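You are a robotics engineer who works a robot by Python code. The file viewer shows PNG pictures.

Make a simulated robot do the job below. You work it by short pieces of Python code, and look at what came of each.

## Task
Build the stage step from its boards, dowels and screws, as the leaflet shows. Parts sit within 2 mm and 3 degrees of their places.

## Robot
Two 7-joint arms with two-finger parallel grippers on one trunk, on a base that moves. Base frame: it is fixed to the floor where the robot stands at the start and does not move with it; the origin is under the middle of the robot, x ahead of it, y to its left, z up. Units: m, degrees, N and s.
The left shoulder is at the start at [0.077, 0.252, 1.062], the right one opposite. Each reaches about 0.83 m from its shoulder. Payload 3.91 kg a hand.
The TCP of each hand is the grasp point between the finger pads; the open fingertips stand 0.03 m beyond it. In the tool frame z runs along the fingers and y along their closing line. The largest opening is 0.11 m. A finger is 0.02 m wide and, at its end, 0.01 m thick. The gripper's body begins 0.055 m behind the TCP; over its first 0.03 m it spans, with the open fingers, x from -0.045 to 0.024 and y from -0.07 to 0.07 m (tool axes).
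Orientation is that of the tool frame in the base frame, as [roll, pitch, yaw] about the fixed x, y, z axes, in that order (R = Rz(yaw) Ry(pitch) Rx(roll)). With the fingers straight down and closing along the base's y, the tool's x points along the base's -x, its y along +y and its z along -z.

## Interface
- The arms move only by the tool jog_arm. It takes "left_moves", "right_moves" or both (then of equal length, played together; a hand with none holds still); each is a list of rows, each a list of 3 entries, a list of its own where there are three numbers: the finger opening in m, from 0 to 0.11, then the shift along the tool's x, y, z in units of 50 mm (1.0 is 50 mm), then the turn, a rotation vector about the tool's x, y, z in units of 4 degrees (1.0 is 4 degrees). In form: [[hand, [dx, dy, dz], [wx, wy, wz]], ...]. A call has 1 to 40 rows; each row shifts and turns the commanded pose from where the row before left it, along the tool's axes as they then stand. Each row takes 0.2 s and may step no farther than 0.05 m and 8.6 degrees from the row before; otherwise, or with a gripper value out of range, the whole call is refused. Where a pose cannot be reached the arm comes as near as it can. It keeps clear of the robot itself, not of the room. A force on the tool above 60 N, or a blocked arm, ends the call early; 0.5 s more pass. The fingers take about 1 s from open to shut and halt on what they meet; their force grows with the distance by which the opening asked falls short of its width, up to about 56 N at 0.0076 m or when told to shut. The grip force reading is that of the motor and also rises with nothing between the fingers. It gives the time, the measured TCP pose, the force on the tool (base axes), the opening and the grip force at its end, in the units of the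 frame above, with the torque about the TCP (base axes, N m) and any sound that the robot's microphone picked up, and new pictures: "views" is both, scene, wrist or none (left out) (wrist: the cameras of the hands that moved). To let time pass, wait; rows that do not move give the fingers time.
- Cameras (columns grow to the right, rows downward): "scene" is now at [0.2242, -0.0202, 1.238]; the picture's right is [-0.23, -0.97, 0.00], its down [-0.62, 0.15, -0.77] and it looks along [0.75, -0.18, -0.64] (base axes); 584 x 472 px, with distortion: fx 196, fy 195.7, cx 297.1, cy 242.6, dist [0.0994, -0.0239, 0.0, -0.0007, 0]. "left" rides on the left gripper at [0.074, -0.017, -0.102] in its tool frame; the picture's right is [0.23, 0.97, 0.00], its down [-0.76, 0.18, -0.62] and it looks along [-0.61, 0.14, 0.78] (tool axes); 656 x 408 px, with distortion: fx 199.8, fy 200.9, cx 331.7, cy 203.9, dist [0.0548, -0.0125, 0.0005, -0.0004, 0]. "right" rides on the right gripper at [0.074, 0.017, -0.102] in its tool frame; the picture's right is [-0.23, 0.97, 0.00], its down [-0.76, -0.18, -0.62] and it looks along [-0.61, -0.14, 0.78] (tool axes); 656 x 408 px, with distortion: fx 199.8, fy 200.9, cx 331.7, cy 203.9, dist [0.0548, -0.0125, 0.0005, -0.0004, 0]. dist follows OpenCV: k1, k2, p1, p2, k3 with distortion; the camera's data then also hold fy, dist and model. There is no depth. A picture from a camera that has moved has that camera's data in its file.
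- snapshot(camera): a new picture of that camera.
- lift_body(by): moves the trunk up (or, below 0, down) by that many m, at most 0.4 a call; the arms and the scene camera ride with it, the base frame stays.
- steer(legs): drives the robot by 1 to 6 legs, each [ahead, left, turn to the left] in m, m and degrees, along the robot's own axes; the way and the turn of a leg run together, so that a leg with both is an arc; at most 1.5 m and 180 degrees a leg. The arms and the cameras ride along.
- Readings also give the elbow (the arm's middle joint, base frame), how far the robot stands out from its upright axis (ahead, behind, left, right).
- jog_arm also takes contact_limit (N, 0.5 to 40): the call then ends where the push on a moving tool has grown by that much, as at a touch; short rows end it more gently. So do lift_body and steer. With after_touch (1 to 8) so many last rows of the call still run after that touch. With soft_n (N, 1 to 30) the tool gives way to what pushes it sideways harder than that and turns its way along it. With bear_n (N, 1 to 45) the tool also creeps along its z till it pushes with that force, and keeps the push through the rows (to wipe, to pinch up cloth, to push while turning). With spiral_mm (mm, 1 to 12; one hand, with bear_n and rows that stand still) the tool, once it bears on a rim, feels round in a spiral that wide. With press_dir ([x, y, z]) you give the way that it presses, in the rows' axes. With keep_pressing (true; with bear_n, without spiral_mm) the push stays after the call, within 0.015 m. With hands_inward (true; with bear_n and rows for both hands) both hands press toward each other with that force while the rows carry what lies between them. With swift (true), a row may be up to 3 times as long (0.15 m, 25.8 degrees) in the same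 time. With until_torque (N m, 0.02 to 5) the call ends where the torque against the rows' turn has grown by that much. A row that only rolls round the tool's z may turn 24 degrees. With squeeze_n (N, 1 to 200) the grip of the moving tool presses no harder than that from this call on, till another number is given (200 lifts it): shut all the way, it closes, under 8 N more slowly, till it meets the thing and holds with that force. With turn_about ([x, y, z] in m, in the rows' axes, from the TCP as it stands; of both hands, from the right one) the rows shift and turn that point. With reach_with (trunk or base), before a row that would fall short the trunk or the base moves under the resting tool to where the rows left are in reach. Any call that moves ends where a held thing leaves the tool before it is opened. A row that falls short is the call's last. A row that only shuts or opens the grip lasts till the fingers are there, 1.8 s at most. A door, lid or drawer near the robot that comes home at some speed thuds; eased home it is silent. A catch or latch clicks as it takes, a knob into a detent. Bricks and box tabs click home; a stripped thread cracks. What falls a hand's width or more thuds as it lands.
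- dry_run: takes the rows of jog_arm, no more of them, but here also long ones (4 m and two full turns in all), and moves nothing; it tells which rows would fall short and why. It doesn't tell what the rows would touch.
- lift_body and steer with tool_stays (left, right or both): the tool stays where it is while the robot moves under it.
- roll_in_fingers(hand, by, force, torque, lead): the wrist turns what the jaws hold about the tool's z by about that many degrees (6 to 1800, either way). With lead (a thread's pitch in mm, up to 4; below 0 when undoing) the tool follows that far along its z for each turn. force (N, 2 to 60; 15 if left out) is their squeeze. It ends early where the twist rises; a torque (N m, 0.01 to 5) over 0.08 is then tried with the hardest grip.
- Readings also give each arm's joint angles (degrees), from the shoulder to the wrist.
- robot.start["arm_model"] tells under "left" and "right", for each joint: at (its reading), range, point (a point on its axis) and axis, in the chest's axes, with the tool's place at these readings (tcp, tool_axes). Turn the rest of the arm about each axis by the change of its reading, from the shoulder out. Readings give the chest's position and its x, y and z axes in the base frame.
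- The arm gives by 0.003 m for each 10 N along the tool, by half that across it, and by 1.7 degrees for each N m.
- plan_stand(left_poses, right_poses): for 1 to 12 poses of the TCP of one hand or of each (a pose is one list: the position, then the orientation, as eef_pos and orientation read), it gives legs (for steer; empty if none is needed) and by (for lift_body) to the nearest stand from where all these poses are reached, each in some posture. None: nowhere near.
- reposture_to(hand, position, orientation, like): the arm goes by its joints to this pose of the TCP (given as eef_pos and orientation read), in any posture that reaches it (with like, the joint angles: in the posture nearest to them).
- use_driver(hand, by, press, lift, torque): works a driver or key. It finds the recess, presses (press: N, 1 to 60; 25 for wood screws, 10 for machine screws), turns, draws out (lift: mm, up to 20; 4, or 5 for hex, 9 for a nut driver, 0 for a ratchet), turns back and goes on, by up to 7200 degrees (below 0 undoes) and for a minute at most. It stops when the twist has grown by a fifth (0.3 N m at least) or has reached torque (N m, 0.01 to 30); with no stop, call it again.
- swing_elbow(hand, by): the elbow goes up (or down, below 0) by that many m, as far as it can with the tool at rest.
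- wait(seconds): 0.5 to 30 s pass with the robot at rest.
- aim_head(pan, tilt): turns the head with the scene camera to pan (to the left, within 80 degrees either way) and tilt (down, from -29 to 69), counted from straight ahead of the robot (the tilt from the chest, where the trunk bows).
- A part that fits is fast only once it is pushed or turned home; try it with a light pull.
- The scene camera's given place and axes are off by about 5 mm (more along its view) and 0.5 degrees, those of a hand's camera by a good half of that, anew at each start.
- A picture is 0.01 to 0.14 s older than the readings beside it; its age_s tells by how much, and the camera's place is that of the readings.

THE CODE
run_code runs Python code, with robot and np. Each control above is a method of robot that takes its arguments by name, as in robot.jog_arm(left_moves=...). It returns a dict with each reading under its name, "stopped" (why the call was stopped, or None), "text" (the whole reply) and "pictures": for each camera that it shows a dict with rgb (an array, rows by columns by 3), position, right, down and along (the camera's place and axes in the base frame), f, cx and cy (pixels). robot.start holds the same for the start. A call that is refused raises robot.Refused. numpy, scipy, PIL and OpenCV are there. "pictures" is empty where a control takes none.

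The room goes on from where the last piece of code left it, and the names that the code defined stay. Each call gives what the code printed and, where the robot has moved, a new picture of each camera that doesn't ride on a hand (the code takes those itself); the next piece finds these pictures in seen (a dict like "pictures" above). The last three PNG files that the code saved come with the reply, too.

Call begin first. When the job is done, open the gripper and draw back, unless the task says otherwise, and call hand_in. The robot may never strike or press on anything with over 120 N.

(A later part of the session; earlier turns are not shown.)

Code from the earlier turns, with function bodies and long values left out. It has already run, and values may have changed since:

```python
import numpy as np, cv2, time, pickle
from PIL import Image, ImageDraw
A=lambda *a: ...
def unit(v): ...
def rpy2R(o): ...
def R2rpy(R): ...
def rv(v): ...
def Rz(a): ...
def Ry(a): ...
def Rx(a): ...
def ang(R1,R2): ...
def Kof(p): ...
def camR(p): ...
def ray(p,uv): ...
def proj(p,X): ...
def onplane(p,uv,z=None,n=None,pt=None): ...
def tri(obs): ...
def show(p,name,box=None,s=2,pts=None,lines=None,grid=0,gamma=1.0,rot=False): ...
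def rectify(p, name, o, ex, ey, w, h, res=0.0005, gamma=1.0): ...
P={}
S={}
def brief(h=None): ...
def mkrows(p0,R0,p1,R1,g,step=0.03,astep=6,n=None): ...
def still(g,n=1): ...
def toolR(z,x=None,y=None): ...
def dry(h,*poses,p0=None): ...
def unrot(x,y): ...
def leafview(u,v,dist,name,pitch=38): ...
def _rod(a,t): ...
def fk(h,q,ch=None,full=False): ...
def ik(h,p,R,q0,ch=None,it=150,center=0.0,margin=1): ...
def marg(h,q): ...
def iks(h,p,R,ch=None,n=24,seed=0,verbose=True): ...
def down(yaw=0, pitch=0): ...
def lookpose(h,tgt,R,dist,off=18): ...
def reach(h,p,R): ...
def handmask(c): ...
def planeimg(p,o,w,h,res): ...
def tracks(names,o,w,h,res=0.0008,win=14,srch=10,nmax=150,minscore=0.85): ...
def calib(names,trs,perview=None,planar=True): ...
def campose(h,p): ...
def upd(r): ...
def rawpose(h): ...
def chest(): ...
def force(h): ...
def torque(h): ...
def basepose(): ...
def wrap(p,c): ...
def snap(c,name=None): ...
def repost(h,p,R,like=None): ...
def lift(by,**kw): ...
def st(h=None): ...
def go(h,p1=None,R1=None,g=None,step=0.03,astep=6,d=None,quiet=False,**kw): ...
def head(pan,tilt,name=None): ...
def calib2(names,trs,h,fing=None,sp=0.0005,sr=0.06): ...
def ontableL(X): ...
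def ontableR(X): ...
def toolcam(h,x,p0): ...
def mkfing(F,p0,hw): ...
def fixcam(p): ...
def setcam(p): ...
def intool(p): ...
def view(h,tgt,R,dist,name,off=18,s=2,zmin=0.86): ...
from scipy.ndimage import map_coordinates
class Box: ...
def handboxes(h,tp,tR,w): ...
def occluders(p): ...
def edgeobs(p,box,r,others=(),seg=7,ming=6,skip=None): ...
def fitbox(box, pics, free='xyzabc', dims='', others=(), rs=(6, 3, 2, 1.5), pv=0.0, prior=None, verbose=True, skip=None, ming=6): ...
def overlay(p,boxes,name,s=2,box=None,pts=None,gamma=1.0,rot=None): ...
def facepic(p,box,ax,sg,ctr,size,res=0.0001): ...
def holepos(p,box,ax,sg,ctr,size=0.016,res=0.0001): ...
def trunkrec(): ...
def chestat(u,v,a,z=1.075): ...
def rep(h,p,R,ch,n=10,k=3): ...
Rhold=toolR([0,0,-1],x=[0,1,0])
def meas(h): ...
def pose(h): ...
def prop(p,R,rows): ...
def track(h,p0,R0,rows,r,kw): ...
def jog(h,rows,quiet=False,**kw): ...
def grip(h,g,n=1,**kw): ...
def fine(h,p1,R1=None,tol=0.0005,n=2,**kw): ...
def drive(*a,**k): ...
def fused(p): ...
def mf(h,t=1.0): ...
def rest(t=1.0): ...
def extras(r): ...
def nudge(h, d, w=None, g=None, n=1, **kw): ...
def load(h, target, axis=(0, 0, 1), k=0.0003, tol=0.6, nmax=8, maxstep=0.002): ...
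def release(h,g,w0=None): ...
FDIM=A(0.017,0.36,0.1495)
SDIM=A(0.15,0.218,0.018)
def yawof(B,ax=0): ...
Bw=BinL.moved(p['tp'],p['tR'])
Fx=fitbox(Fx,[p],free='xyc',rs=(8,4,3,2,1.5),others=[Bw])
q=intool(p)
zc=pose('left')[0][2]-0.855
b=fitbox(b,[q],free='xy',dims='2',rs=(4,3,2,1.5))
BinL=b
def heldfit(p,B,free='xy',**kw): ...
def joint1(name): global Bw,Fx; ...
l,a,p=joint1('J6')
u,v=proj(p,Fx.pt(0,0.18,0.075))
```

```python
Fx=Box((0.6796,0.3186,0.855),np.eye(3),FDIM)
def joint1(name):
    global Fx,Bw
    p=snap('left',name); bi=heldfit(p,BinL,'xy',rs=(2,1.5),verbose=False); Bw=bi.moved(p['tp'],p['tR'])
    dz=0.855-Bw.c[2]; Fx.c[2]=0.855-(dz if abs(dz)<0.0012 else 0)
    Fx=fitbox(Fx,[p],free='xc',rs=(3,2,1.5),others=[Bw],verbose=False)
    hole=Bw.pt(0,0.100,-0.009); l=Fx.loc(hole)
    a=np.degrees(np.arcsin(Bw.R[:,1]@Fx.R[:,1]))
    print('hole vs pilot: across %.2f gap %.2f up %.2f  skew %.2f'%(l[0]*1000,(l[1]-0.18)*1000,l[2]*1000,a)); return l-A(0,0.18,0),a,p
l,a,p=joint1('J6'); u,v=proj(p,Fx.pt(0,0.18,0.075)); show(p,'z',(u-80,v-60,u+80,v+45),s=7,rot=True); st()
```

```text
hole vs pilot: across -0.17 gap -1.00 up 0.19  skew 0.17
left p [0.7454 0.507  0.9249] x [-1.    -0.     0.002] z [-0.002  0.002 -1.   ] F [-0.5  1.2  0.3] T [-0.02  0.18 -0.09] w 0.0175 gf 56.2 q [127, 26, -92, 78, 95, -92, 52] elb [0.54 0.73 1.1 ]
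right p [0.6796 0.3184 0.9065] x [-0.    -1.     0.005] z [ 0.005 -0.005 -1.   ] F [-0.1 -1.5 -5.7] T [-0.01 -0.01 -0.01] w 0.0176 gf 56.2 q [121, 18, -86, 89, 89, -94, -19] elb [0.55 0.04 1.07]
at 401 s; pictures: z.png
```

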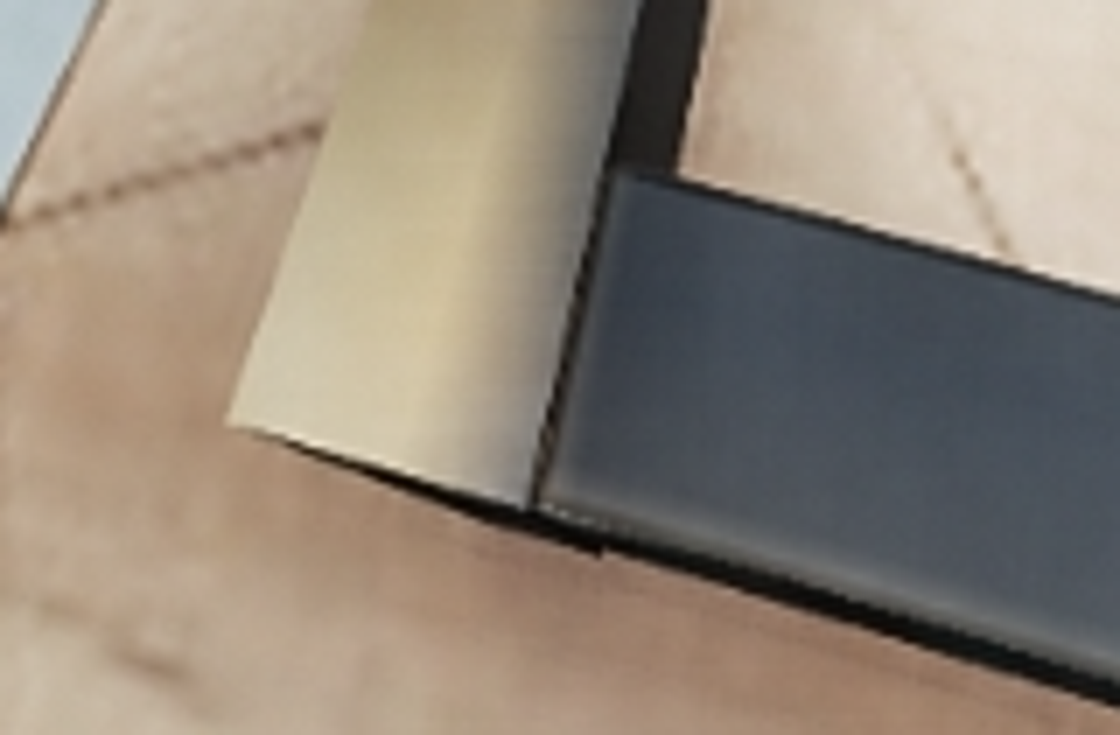

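```python
load('right',0.5,tol=1.2)
nudge('left',(0,0.0003,0)); print(mf('left'),torque('left'))
release('left',0.05)
go('left',d=(0,0,0.06),step=0.008)
release('right',0.05)
go('right',d=(0,0,0.08),step=0.008)
rest(0.5); p=snap('left','J7'); 
Bx=Box(Bw.c,Bw.R,SDIM); Bx.c[2]=0.855
Bx=fitbox(Bx,[p],free='xyc',rs=(3,2,1.5),others=[Fx]); Fx=fitbox(Fx,[p],free='xc',rs=(3,2,1.5),others=[Bx])
print(Fx.loc(Bx.pt(0,0.1,-0.009))*1000)
u,v=proj(p,Fx.pt(0,0.18,0.075)); show(p,'z',(u-60,v-50,u+60,v+35),s=9,rot=True)
```

```text
load [ 0.5 -1.2 -6.2] T [ 0.03 -0.02 -0.01] [0.6796 0.3184 0.9065]
   load [-0.3 -3.4 -3.6] T [ 0.    0.02 -0.02] [0.6796 0.3186 0.9051]
   load [-0.4 -1.3  2.1] T [ 0.03  0.05 -0.03] [0.6796 0.3189 0.9047]
   load [-0.1 -1.2  0.1] T [ 0.03  0.04 -0.01] [0.6797 0.319  0.9055]
[0.6981 0.8589 0.04  ] [-0.0598  0.1701 -0.1   ]
release left 0.0495 
left at [0.745  0.5073 0.9846] err [-0.2  0.2 -0.8] 0.0deg F [-0.6 -0.1 -0.4] w 0.0495 q [132, 25, -88, 76, 98, -99, 52] 
release right 0.0498 
right at [0.6818 0.3208 0.9832] err [ 1.7  1.8 -2.1] 0.1deg F [-0.3 -0.2  1.1] w 0.0498 q [128, 16, -80, 85, 94, -102, -20] 
Box(c=[782.  508.2 855. ] x=[-0.0021  0.0018 -1.    ] y=[-1.      0.0008  0.0021] z=[0.0008 1.     0.0018] dim=[150. 218.  18.]) n [53] med px 0.12 sd [15.73  0.11  1.77] 
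Box(c=[680.6 318.6 855.5] x=[1.     0.0016 0.    ] y=[-0.0016  1.      0.    ] z=[0. 0. 1.] dim=[ 17.  360.  149.5]) n [72] med px 0.17 sd [0.11 0.9 ] 
[  1.7149 180.6799  -0.3116]
at 417 s; pictures: scene, z.png
```

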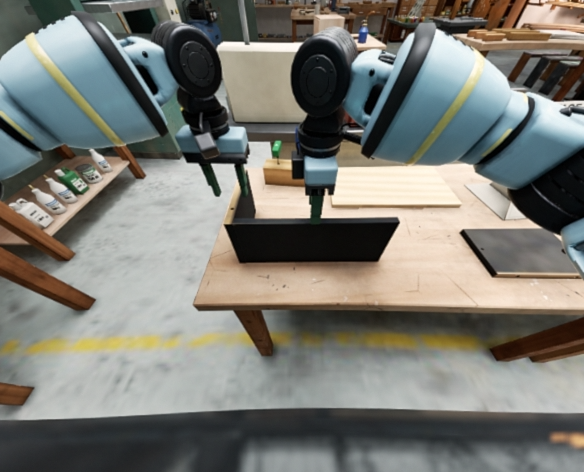

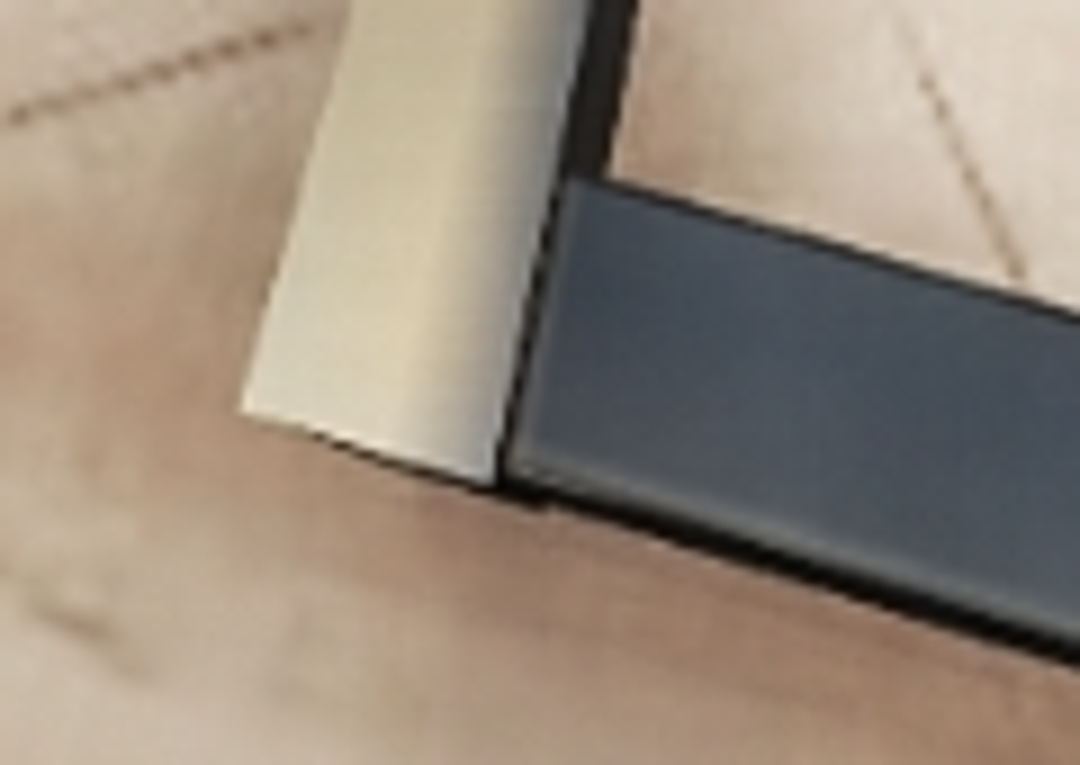

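```python
print('red cab',[np.round(onplane(P['F3'],unrot(*q),0),2) for q in [(1090,270),(1168,335),(1300,347),(1282,458)]])
print('green bench',[np.round(onplane(P['b2'],unrot(*q),0),2) for q in [(343,433),(326,450),(210,432)]],np.round(onplane(P['b1'],unrot(378,459),0),2))
print('legs',[np.round(onplane(P['F4'],unrot(*q),0),2) for q in [(890,530),(935,503),(1103,360)]])
go('left',d=(0,0,0.05)); go('right',d=(0,0,0.05))
go('left',(0.58,0.62,1.05),down(-10,20)); go('right',(0.56,0.05,1.05),down(30,20))
drive(-0.08,0.36,0)
go('right',(0.25,-0.15,0.98),down(30,10))
st(); print(S['stands out'])
p=head(-60,35); show(p,'z')
```

```text
red cab [array([-1.07, -2.47,  0.  ]), array([-1.08, -1.8 ,  0.  ]), array([-1.49, -1.8 ,  0.  ]), array([-1.01, -1.06,  0.  ])]
green bench [array([-1.01,  0.24,  0.  ]), array([-1.01,  0.16,  0.  ]), array([-1.53,  0.15,  0.  ])] [-0.99  0.16  0.  ]
legs [array([ 0.6 , -0.67,  0.  ]), array([ 0.58, -0.86,  0.  ]), array([ 0.6 , -2.07,  0.  ])]
left at [0.7447 0.5087 1.0339] err [-0.3  1.3 -0.7] 0.0deg F [ 0.1 -0.8  0. ] w 0.0495 q [136, 23, -85, 72, 99, -104, 50] 
right at [0.6807 0.3215 1.0328] err [-1.1  0.8 -0.5] 0.0deg F [-0.2 -0.3 -0.4] w 0.0498 q [136, 15, -82, 81, 101, -104, -21] 
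left at [0.5806 0.6198 1.0504] err [ 0.6 -0.2  0.4] 0.4deg F [-0.1 -0.  -0.7] w 0.0495 q [141, 62, -77, 128, 98, -96, 57] 
right at [0.5598 0.0465 1.0506] err [-0.2 -3.5  0.6] 0.1deg F [0.7 0.2 0.7] w 0.0498 q [141, 76, -77, 128, 105, -93, 25] 
drive None [-0.0852  0.3595  0.7   ] {}
right at [ 0.2457 -0.1494  0.9796] err [-4.3  0.6 -0.4] 0.3deg F [-0.3  0.3  0.5] w 0.0498 q [132, 106, -78, 122, 102, -100, -12] 
left p [0.3459 0.6183 1.049 ] x [-0.926  0.152 -0.345] z [ 0.34  -0.058 -0.938] F [ 0.3 -0.   0. ] T [ 0.01 -0.01 -0.01] w 0.0495 gf 0.0 q [141, 62, -77, 128, 98, -96, 57] elb [0.15 0.89 1.13]
right p [ 0.2457 -0.1494  0.9796] x [-0.853 -0.494 -0.17 ] z [ 0.149  0.082 -0.985] F [-0.3  0.3  0.5] T [ 0.02  0.01 -0.01] w 0.0498 gf 0.1 q [132, 106, -78, 122, 102, -100, -12] elb [-0.07 -0.23  1.06]
[0.458, 0.311, 0.601, 0.641]
at 429 s; pictures: scene, z.png
```

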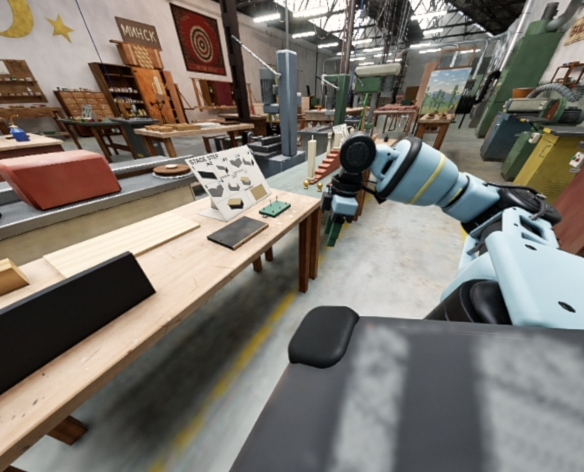

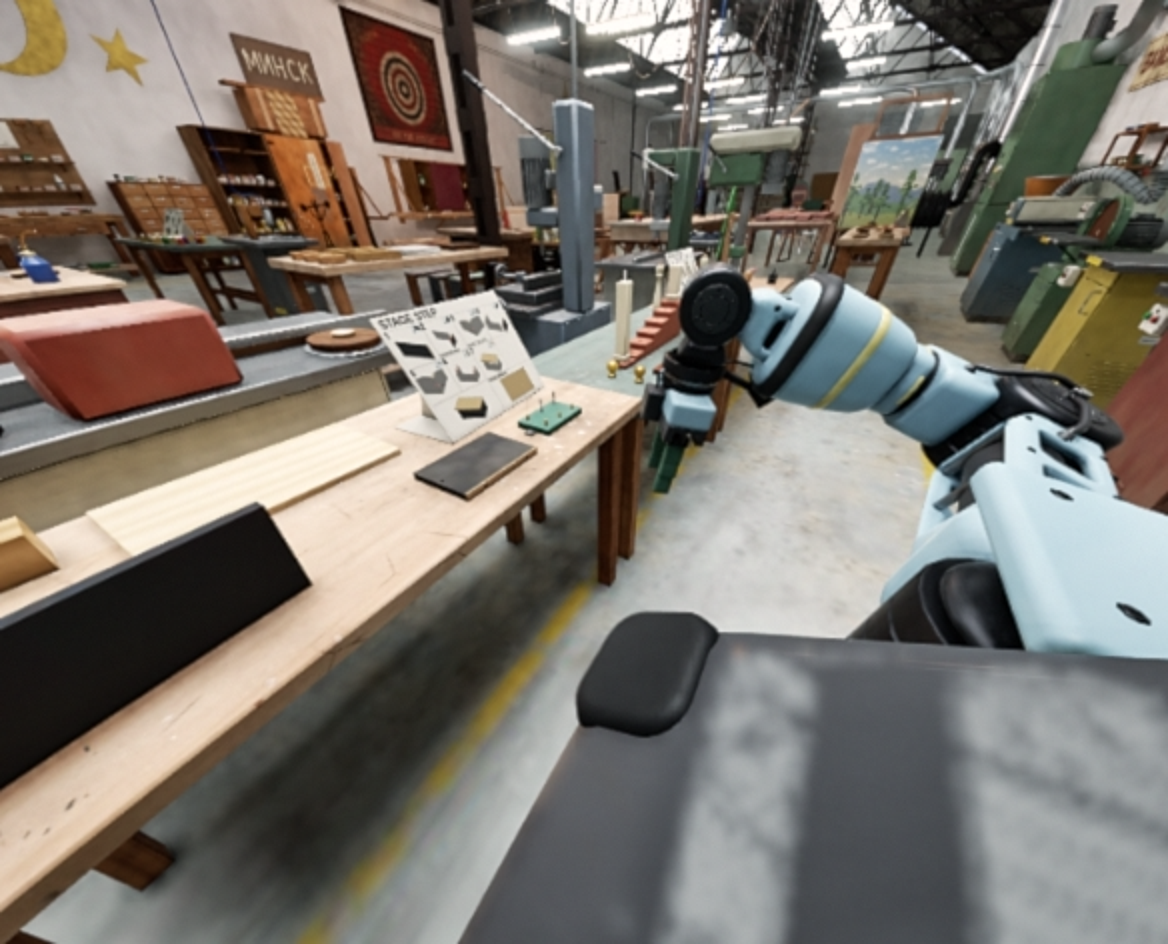

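```python
head(0,50)
drive(-0.06,-0.70,0); drive(0.13,-0.70,0)
st()
s1=A(0.731,-0.508,0.835)
view('left',s1+A(0,0,-0.01),down(0,20),0.22,'S1',s=2,off=20)
view('left',s1+A(0,0,-0.01),down(-60,15),0.21,'S2',s=2,off=20)
```

```text
drive None [-0.0613 -0.7056 -0.4   ] {}
drive None [ 0.1297 -0.6984  0.1   ] {}
left p [ 0.562  -0.4419  1.0492] x [-0.925  0.163 -0.344] z [ 0.338 -0.06  -0.939] F [ 0.8  0.4 -0.6] T [0.   0.02 0.02] w 0.0495 gf 0.1 q [141, 62, -77, 128, 98, -96, 57] elb [ 0.38 -0.17  1.13]
right p [ 0.4533 -1.209   0.9796] x [-0.858 -0.485 -0.17 ] z [ 0.149  0.082 -0.985] F [0.2 0.7 0.2] T [ 0.01 -0.02  0.02] w 0.0498 gf 0.2 q [132, 106, -78, 122, 101, -100, -12] elb [ 0.14 -1.28  1.06]
left at [ 0.6949 -0.4903  0.9231] err [0.9 0.7 0.1] 0.3deg F [-0.5 -0.1 -0.2] w 0.0495 q [127, 45, -88, 107, 76, -84, 62] 
left at [ 0.7344 -0.4797  0.9179] err [-0.1  0.3  0.3] 0.4deg F [-0.   0.4 -0.3] w 0.0495 q [122, 43, -84, 87, 94, -81, -16]
at 448 s; pictures: scene, S1.png, S2.png
```

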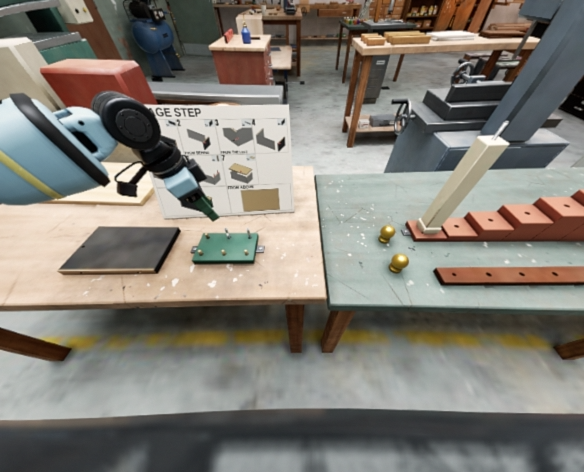

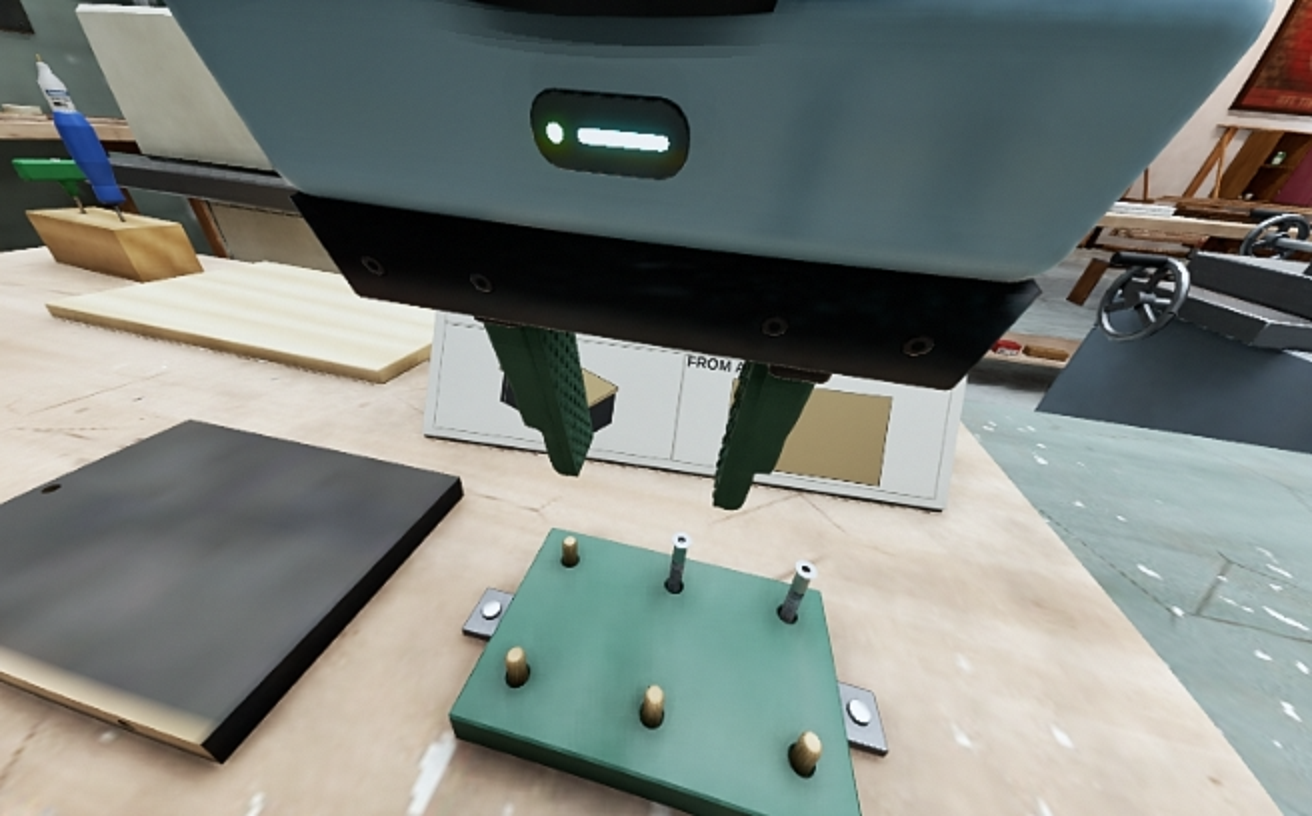

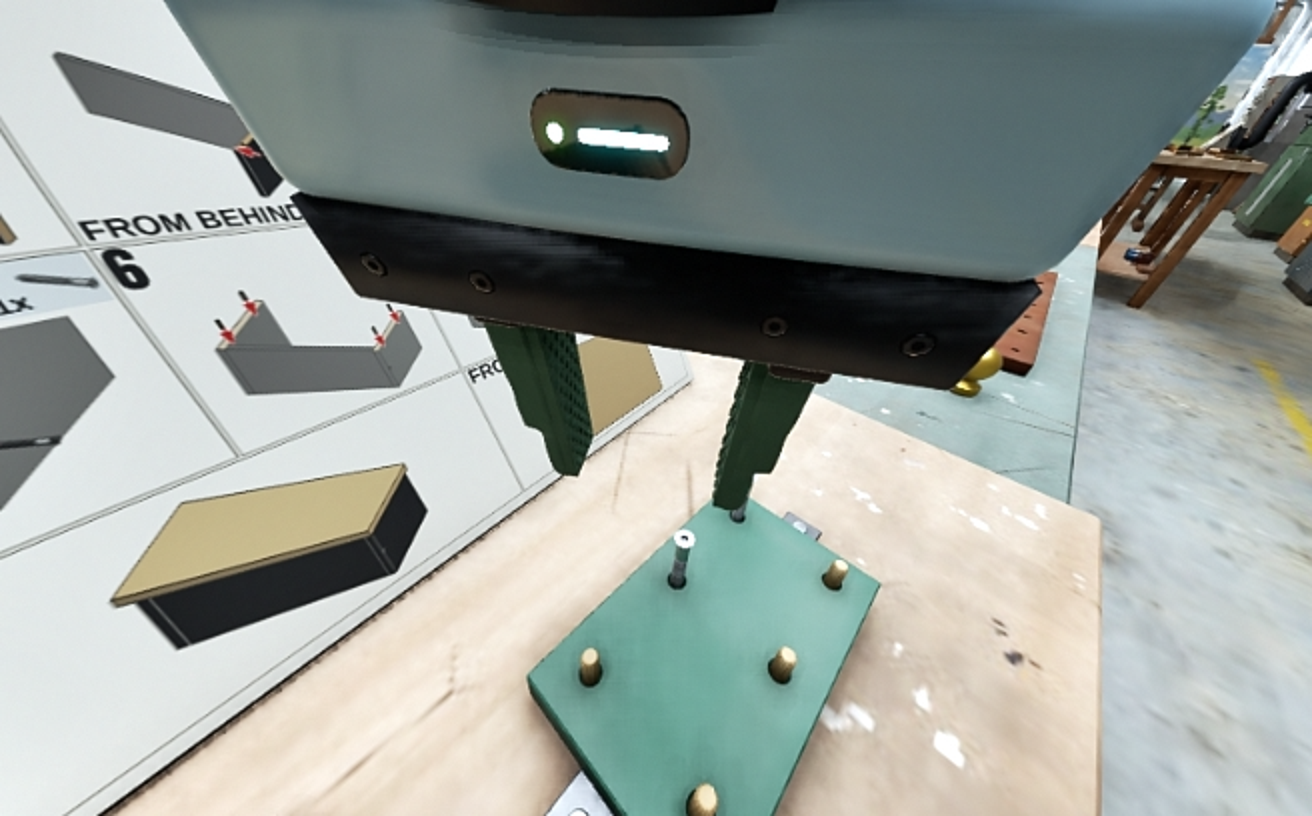

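```python
def blob(p,uv,r=3,dark=True,it=3):
    g=(p['rgb'].astype(float)/255)**2; g=g.mean(2); uv=A(uv)
    for i in range(it):
        k=np.arange(-r,r+.01,0.25); X,Y=np.meshgrid(k,k); m=np.hypot(X,Y)<=r
        v=map_coordinates(g,[uv[1]+Y,uv[0]+X],order=1); v=-v if dark else v
        lo,hi=np.percentile(v[m],20),v[m].max(); w=np.clip(v-(lo+0.5*(hi-lo)),0,None)*m
        uv=uv+A((w*X).sum(),(w*Y).sum())/w.sum()
    return uv
h1,e=tri([(P['S1'],blob(P['S1'],unrot(682,540))),(P['S2'],blob(P['S2'],unrot(684,539)))]); print(h1,e)
b1,e=tri([(P['S1'],unrot(674.5,586)),(P['S2'],unrot(677,580))]); print(b1,e)
go('left',(h1[0],h1[1],h1[2]+0.05),down(0),g=0.03)
fine('left',A(h1[0],h1[1],h1[2]+0.04),down(0),step=0.005); rest(0.5)
p=snap('left','S3')
uv=blob(p,proj(p,h1)); h2,e=tri([(P['S1'],blob(P['S1'],unrot(682,540))),(P['S2'],blob(P['S2'],unrot(684,539))),(p,uv)]); print(h2,e,onplane(p,uv,h2[2]))
u,v=uv; show(p,'z',(u-50,v-40,u+50,v+40),s=10,rot=True,pts=[uv])
```

```text
[ 0.728  -0.5062  0.8357] [[-0.2, 0.2], [-0.0, -0.3]]
[ 0.7282 -0.5068  0.7988] [[-0.1, 0.1], [-0.0, -0.2]]
left at [ 0.7282 -0.5065  0.886 ] err [ 0.2 -0.3  0.2] 0.4deg F [-0.   0.7  0.4] w 0.0297 q [126, 32, -93, 81, 93, -90, 49] 
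left fine [ 0.728  -0.5064  0.8753] err [ 0.1 -0.3 -0.4] 0.10deg F [-0.6  0.1 -0.4] q [125, 32, -93, 81, 92, -88, 49]
[ 0.728  -0.5063  0.8355] [[-0.3, 0.1], [-0.1, -0.4], [0.2, 0.2]] [ 0.7279 -0.5065  0.8355]
at 452 s; pictures: scene, z.png
```

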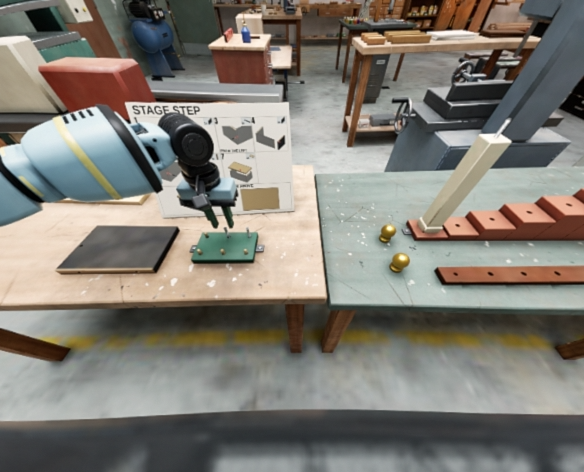

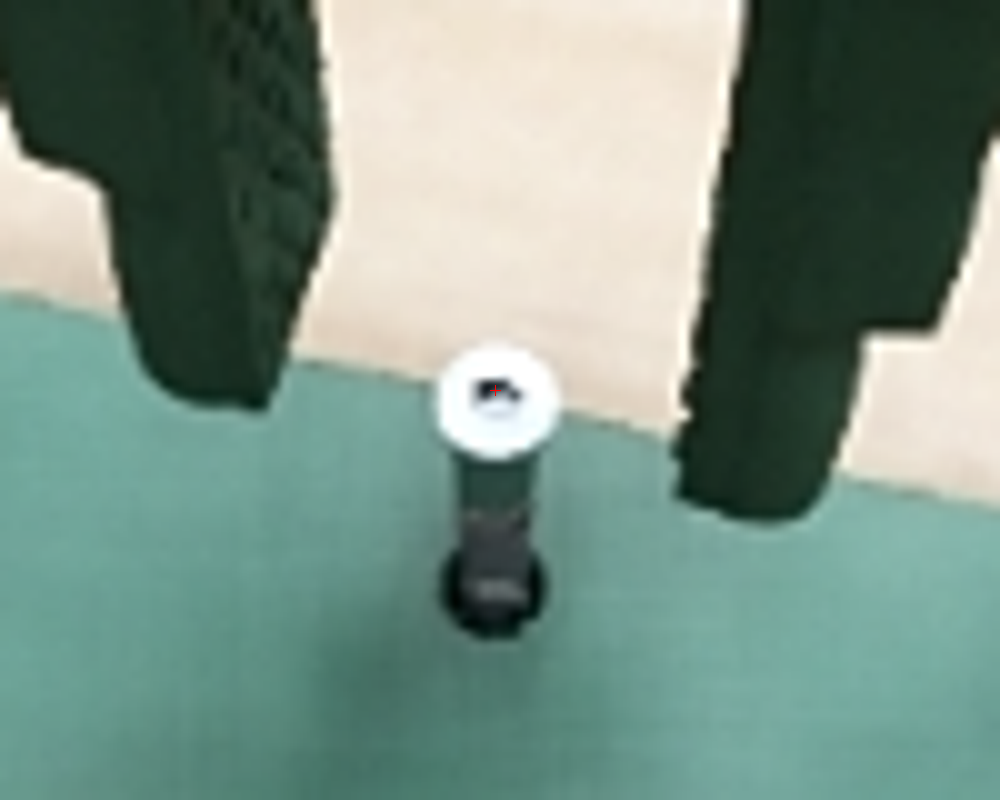

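```python
fine('left',A(0.7274,-0.5064,0.8555),down(0),step=0.004,contact_limit=3,g=0.024)
grip('left',0.016); grip('left',0.0,squeeze_n=10); grip('left',0.0,squeeze_n=40); print(mf('left'))
go('left',d=(0,0,0.03),step=0.003,contact_limit=5); go('left',d=(0,0,0.03),step=0.01)
rest(0.5); p=snap('left','S4'); st('left')
q=intool(p); u,v=proj(q,(0,0,0.04)); show(q,'z',(u-50,v-45,u+50,v+35),s=10,rot=True,lines=[(A(0,0,0.02),A(0,0,0.07))],pts=[A(0,0,0.02),A(0,0,0.07)])
```

```text
left fine [ 0.7274 -0.5068  0.8556] err [ 0.  -0.4  0.1] 0.10deg F [0.4 0.  0.9] q [123, 32, -94, 82, 91, -87, 49]
grip left 0.0159 0.1 F [ 0.8  0.2 -0.1] T [ 0.02 -0.    0.02] 
grip left 0.0085 29.5 F [-0.2  0.5  0. ] T [ 0.01  0.01 -0.01] 
grip left 0.0086 40.4 F [ 0.5 -0.4  0.4] T [0. 0. 0.] 
[-0.0412 -0.0016 -0.09  ]
left at [ 0.7269 -0.507   0.885 ] err [-0.4  0.5 -0.7] 0.0deg F [-0.4  0.1 -0.3] w 0.0086 q [125, 32, -92, 82, 92, -90, 49] 
left at [ 0.7274 -0.5068  0.9145] err [ 0.5  0.3 -0.5] 0.0deg F [-0.4 -0.4  0.2] w 0.0086 q [127, 32, -90, 81, 94, -93, 49] 
left p [ 0.7274 -0.5068  0.9145] x [-1.    -0.002  0.   ] z [ 0. -0. -1.] F [-1.   0.5 -0.2] T [-0.04 -0.01 -0.02] w 0.0086 gf 40.7 q [127, 32, -90, 81, 94, -93, 49] elb [ 0.5  -0.3   1.09]
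at 460 s; pictures: scene, z.png
```

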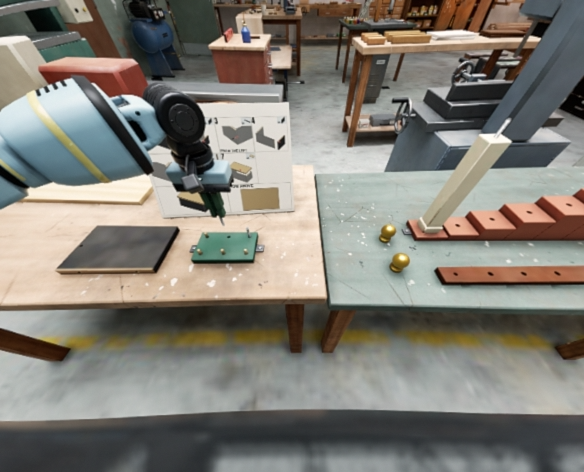

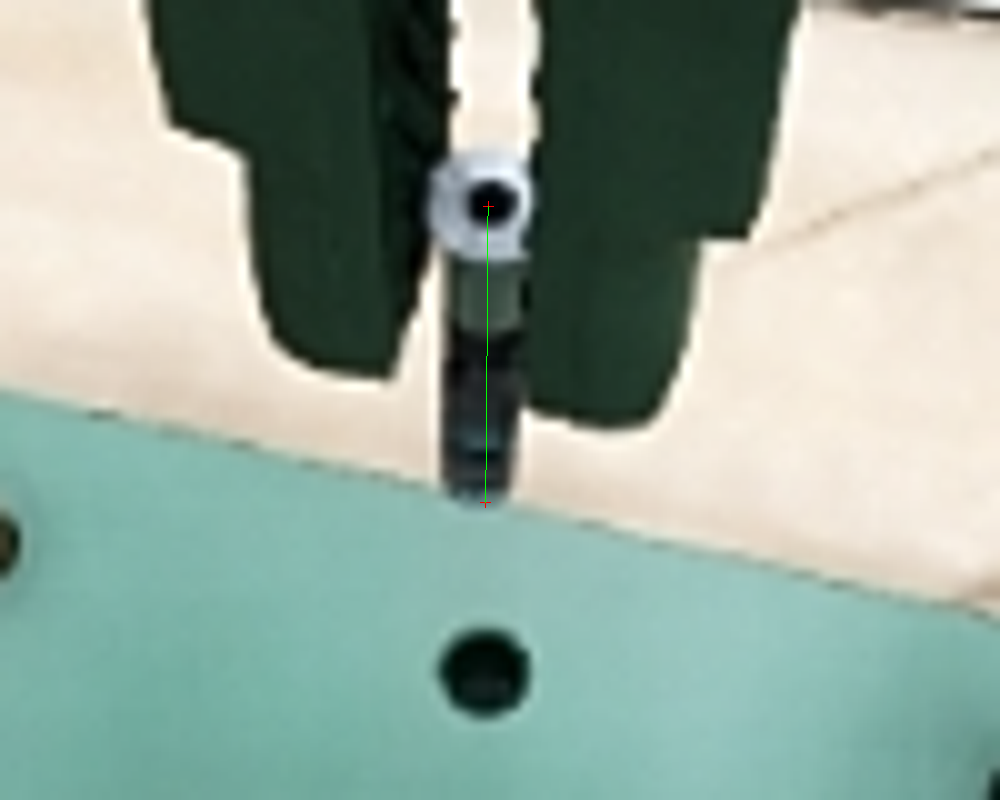

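```python
go('left',(0.60,-0.46,1.03),down(0,15))
drive(-0.10,-0.70,0); drive(-0.12,0.52,0)
st()
for b in [(0.15,0.50,0),(0.2,0.5,0),(0.15,0.55,0),(0.12,0.45,0)]:
    ch=chestat(*b); print(b)
    for x in ([0,0,1],):
        for e in (0,):
            q,err=ik('left',A(0.68,0.60,0.855),toolR([0,-1,0],x=x),[100,30,-70,90,120,-50,90],ch); print('  L',np.round(q),round(err,4),fk('left',q,ch,True)[2][3])
    q,err=ik('right',A(0.68,0.462,0.907),Rhold,[130,30,-94,102,-83,88,-18],ch); print('  R',np.round(q),round(err,4),fk('right',q,ch,True)[2][3])
```

```text
left at [ 0.5996 -0.4607  1.0304] err [-0.4 -0.7  0.4] 0.4deg F [0.2 0.1 0. ] w 0.0086 q [140, 54, -84, 120, 96, -96, 66] 
drive None [-0.099  -0.6998 -0.1   ] {}
drive None [-0.1446  0.4933  1.9   ] {}
left p [0.3195 0.7447 1.0308] x [-0.965 -0.035 -0.261] z [ 0.261  0.004 -0.965] F [0.6 0.1 0.6] T [-0.03 -0.04  0.02] w 0.0086 gf 40.4 q [140, 54, -84, 119, 96, -97, 66] elb [0.13 1.   1.13]
right p [ 0.2009 -0.0068  0.9806] x [-0.841 -0.513 -0.17 ] z [ 0.147  0.086 -0.985] F [ 0.2 -0.3  0.6] T [-0.02  0.03  0.  ] w 0.0498 gf 0.0 q [134, 106, -79, 122, 101, -100, -12] elb [-0.11 -0.09  1.06]
(0.15, 0.5, 0)
  L [ 76.  42. -57.  88. 149. -53.  87.] 0.0 [0.4209 0.9552 0.8838]
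  R [129.  17. -94.  88. -83.  88. -19.] 0.0 [0.5516 0.1813 1.1028]
(0.2, 0.5, 0)
  L [ 70.  48. -56. 100. 149. -47.  87.] 0.0 [0.4393 0.9811 0.8837]
  R [130.  20. -94. 100. -83.  88. -10.] 0.0 [0.5973 0.1647 1.1065]
(0.15, 0.55, 0)
  L [ 77.  36. -59.  89. 145. -48.  90.] 0.0 [0.4366 0.9789 0.8741]
  R [129.  25. -94.  93. -83.  88. -22.] 0.0 [0.5394 0.1872 1.1023]
(0.12, 0.45, 0)
  L [ 79.  42. -56.  78. 152. -62.  85.] 0.0 [0.3979 0.9085 0.8956]
  R [129.   6. -94.  72. -83.  89. -24.] 0.0 [0.5287 0.1929 1.0997]
at 475 s; pictures: scene
```

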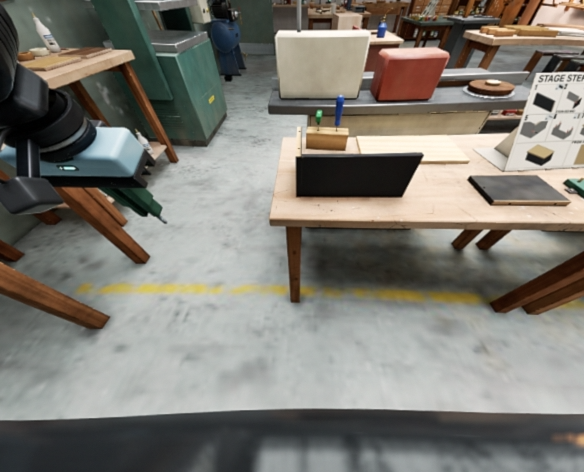

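```python
Rs=toolR([0,-1,0],x=[1,0,0])
go('left',(0.33,0.74,0.98),toolR([0.1,-1,-0.6],x=[-1,0,0]))
q,err=ik('left',A(0.36,0.72,0.92),Rs,[76,42,-57,88,-31,53,-3]); print(q,err)
repost('left',(0.36,0.72,0.92),Rs,q)
go('right',(0.33,0.15,1.03),down(0,10))
q,err=ik('right',A(0.36,0.30,1.02),Rhold,[130,30,-94,102,-83,88,-18]); print(q,err)
repost('right',(0.36,0.30,1.02),Rhold,q)
st()
```

```text
left at [0.3298 0.7391 0.9796] err [-0.2 -0.9 -0.4] 0.3deg F [-0.1 -0.5  0. ] w 0.0086 q [112, 72, -76, 110, 137, -59, 27] 
[ 76.7368  57.0742 -50.3853  92.7536 -22.9514  64.736    0.1868] 3.25169029031095e-08
Traceback (most recent call last):
  File "code74", line 5, in <module>
    repost('left',(0.36,0.72,0.92),Rs,q)
    ~~~~~~^^^^^^^^^^^^^^^^^^^^^^^^^^^^^^
Refused: it found no way there; nothing moved
at 477 s; pictures: scene
```

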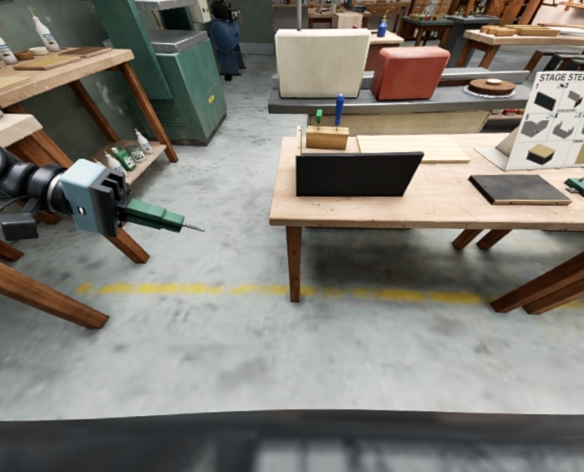

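```python
def repq(h,q):
    p,R=fk(h,q); return repost(h,p,R,q)
qa=A(S['left_joint angles']); qb=q.copy()
for qi in ([100,60,-65,100,100,-20,20],[90,57,-58,96,0,-18,10],[82,57,-54,94,-20,25,5],qb):
    print(fk('left',qi)[0])
    try: repq('left',A(qi))
    except robot.Refused as e: print('refused',e)
go('right',(0.33,0.15,1.03),down(0,10))
q,err=ik('right',A(0.36,0.30,1.02),Rhold,[130,30,-94,102,-83,88,-18]); print(q,err)
try: repost('right',(0.36,0.30,1.02),Rhold,q)
except robot.Refused as e: print('refused',e)
st()
```

```text
[0.5029 0.7504 0.9947]
repost left None [0.5028 0.7494 0.9946] deg 0.12 [107, 61, -74, 100, 104, -16, 18] {}
[0.5575 0.8346 0.9879]
repost left None [0.5572 0.8343 0.987 ] deg 0.24 [88, 56, -55, 96, 2, -18, 7] {}
[0.4805 0.7462 0.9543]
repost left None [0.4806 0.746  0.9544] deg 0.22 [84, 58, -58, 94, -15, 24, 1] {}
[0.3614 0.7204 0.9248]
repost left None [0.3611 0.7206 0.9241] deg 0.22 [80, 58, -55, 93, -20, 64, -2] {}
right at [0.329  0.1508 1.03  ] err [-1.   0.8  0. ] 0.4deg F [-0.1  0.6  0. ] w 0.0498 q [136, 69, -78, 115, 98, -104, 49] 
[140.7768  43.287  -88.7372 103.2288 -73.442  100.3383 -26.3671] 1.6553481623853388e-08
repost right None [0.3602 0.2996 1.0204] deg 0.30 [142, 44, -92, 103, -73, 98, -27] {}
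left p [0.3611 0.721  0.9245] x [1.    0.003 0.003] z [ 0.003 -1.    -0.002] F [ 0.4  0.4 -0.2] T [-0.01  0.01 -0.02] w 0.0086 gf 40.8 q [78, 58, -53, 92, -21, 64, -1] elb [0.07 1.02 0.94]
right p [0.3602 0.2996 1.0204] x [0.003 1.    0.003] z [ 0.002  0.003 -1.   ] F [ 0.3 -1.1  0.6] T [ 0.    0.03 -0.01] w 0.0498 gf 0.0 q [142, 44, -92, 103, -73, 98, -27] elb [0.2  0.04 1.16]
at 494 s; pictures: scene
```

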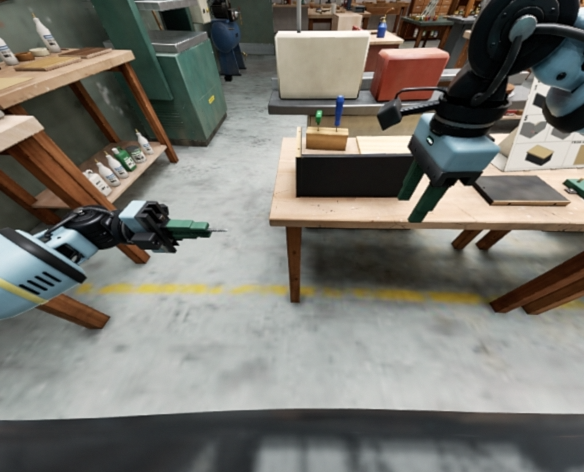

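```python
go('right',(0.35,0.43,0.94),Rhold,g=0.11)
go('left',(0.37,0.58,0.94),Rs); fine('left',A(0.37,0.535,0.945),Rs,step=0.01,contact_limit=3)
rest(0.5); pr=snap('right','S5'); pl=snap('left','S6')
tp,tR=pl['tp'],pl['tR']
a,b=tp+tR@A(0,0,0.02),tp+tR@A(0,0,0.07)
u,v=proj(pr,(a+b)/2); show(pr,'z',(u-60,max(v-75,0),u+60,v+60),s=7,pts=[a,b],grid=10)
q=intool(pl); u,v=proj(q,(0,0,0.04)); show(q,'z2',(u-30,v-35,u+30,v+35),s=12,pts=[A(0,0,0.02),A(0,0,0.07)],grid=10)
```

```text
right at [0.3497 0.4301 0.9395] err [-0.3  0.1 -0.5] 0.3deg F [-0.6 -0.3 -0.9] w 0.11 q [136, 25, -95, 101, -78, 89, -13] 
left at [0.3696 0.5792 0.9408] err [-0.4 -0.8  0.8] 0.1deg F [ 0.   0.2 -0.3] w 0.0086 q [85, 44, -59, 100, -32, 46, 9] 
left fine [0.3706 0.535  0.945 ] err [0.6 0.  0. ] 0.40deg F [-0.1  0.6 -0.2] q [88, 39, -62, 99, -35, 41, 13]
at 501 s; pictures: scene, z.png, z2.png
```

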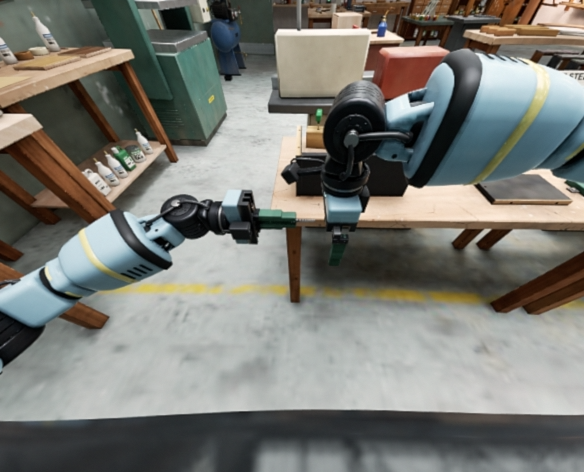

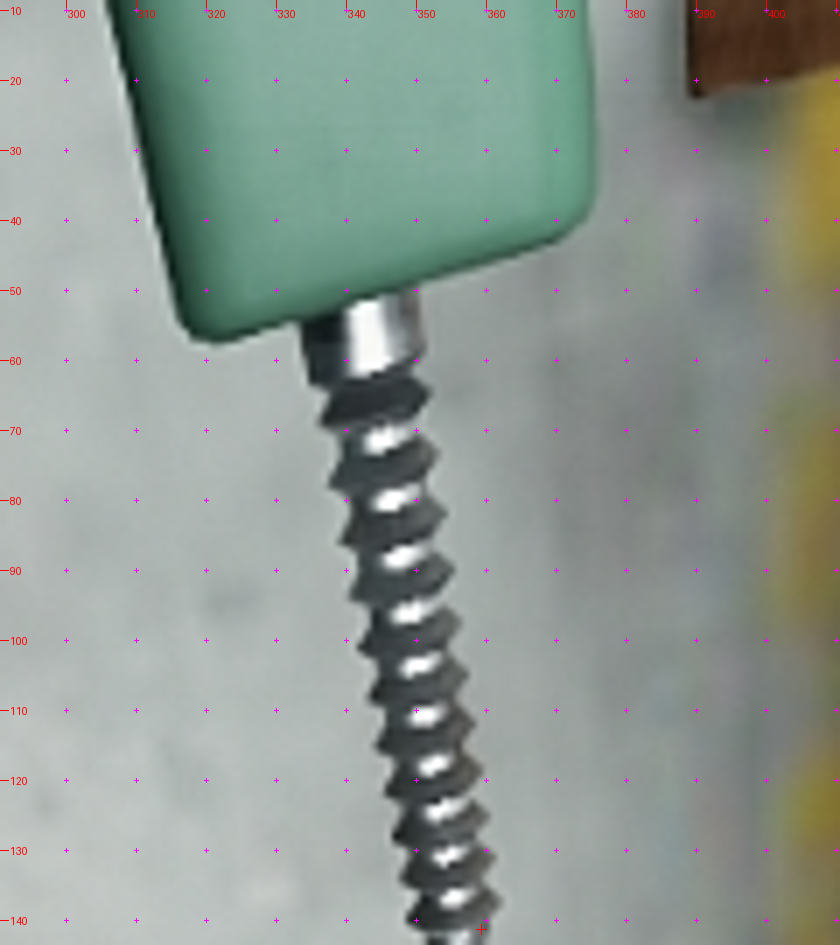

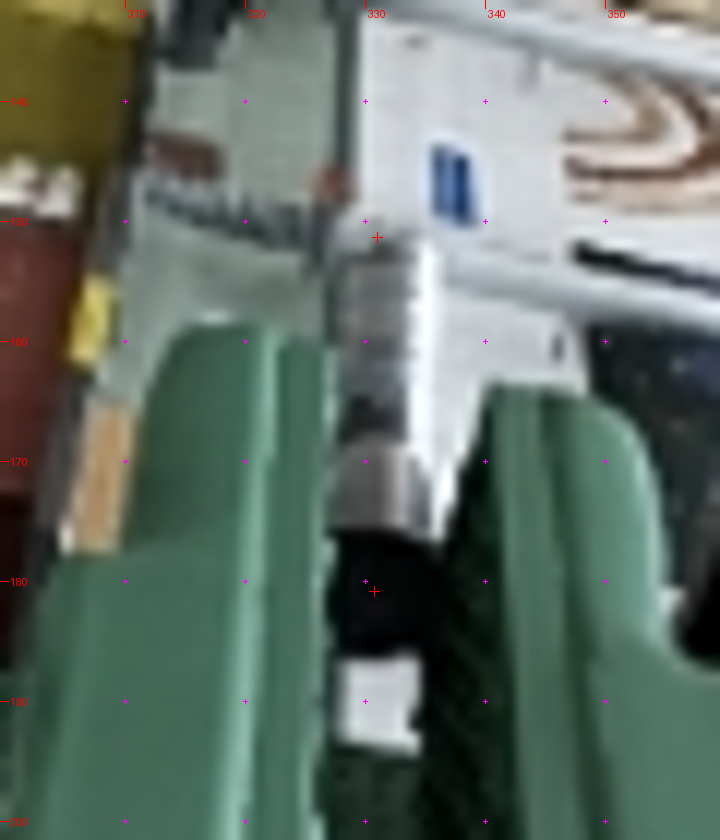

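```python
def toolplane(pr,pl,name,z0,z1,hw=0.015,res=0.00007,ax=0):
    tp,tR=pl['tp'],pl['tR']
    a=rectify(pr,None,tp+tR[:,2]*z0-tR[:,ax]*hw,tR[:,2],tR[:,ax],z1-z0,2*hw,res)
    im=Image.fromarray(a); d=ImageDraw.Draw(im)
    for z in np.arange(np.ceil(z0*200)/200,z1,0.005):
        X=(z-z0)/res; d.line([(X,0),(X,10)],fill=(255,0,0)); d.text((X+2,10),'%d'%round(z*1000),fill=(255,0,0))
        for x in np.arange(-hw,hw,0.005): 
            Y=(x+hw)/res; d.line([(X-3,Y),(X+3,Y)],fill=(255,0,255)); d.line([(X,Y-3),(X,Y+3)],fill=(255,0,255))
    im.save(name+'.png'); return a
toolplane(pr,pl,'z',0.015,0.085)
```

```text
at 501 s; pictures: z.png
```

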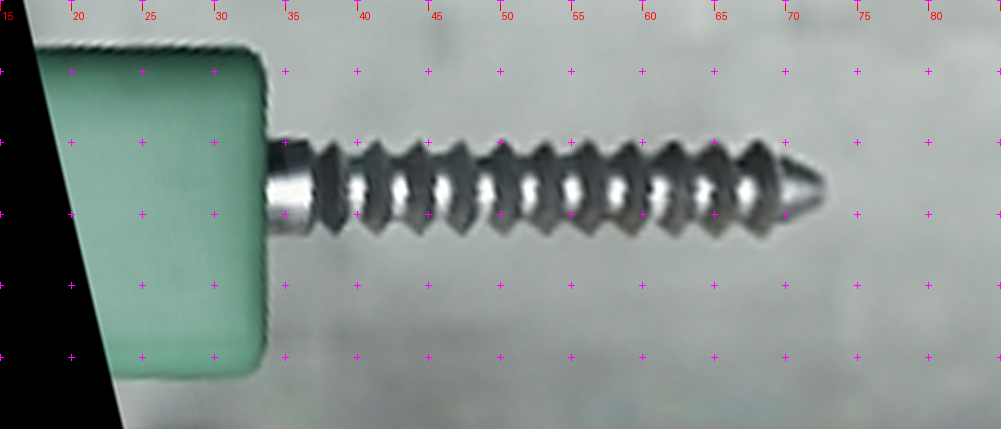

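```python
go('left',(0.37,0.72,0.92),Rs); go('right',(0.36,0.40,1.03),Rhold,g=0.05)
drive(0.17,0.52,0)
st()
go('right',(0.68,0.47,1.0),Rhold); rest(0.5); pr=snap('right','J8')
go('left',(0.68,0.66,0.856),Rs); rest(0.5); pl=snap('left','J9')
Bx=Box((0.780,0.5076,0.855),[[0,-1,0],[0,0,1],[-1,0,0]],SDIM); Fx=Box((0.68,0.3186,0.855),np.eye(3),FDIM)
overlay(pr,[Bx,Fx],'z'); overlay(pl,[Bx,Fx],'z2',rot=False)
```

```text
left at [0.3715 0.72   0.9199] err [ 1.5 -0.  -0.1] 0.2deg F [-0.1 -0.  -1.4] w 0.0086 q [79, 56, -52, 90, -23, 66, 0] 
right at [0.3593 0.3992 1.0295] err [-0.7 -0.8 -0.5] 0.4deg F [-0.5  0.2  0.9] w 0.0494 q [143, 28, -89, 96, -71, 98, -19] 
drive None [0.1726 0.5194 0.    ] {}
left p [0.6959 0.7271 0.9189] x [ 0.999 -0.038  0.007] z [-0.038 -0.999  0.002] F [-0.1  0.6  0. ] T [0.02 0.02 0.02] w 0.0086 gf 40.7 q [79, 55, -52, 90, -23, 66, 0] elb [0.41 1.03 0.93]
right p [0.6693 0.4081 1.0293] x [ 0.035  0.999 -0.002] z [-0.004 -0.002 -1.   ] F [ 0.6  0.4 -0.4] T [-0.01  0.05  0.  ] w 0.0494 gf 0.1 q [143, 28, -89, 96, -71, 98, -18] elb [0.53 0.14 1.17]
right at [0.68   0.4695 0.9997] err [ 0.  -0.5 -0.3] 0.2deg F [ 1.4  0.2 -0.7] w 0.0494 q [139, 18, -90, 90, -74, 95, -18] 
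left at [0.6795 0.661  0.8552] err [-0.5  1.  -0.8] 0.2deg F [-0.1 -0.1  0.5] w 0.0086 q [73, 50, -55, 93, -27, 55, -5]
at 510 s; pictures: scene, z.png, z2.png
```

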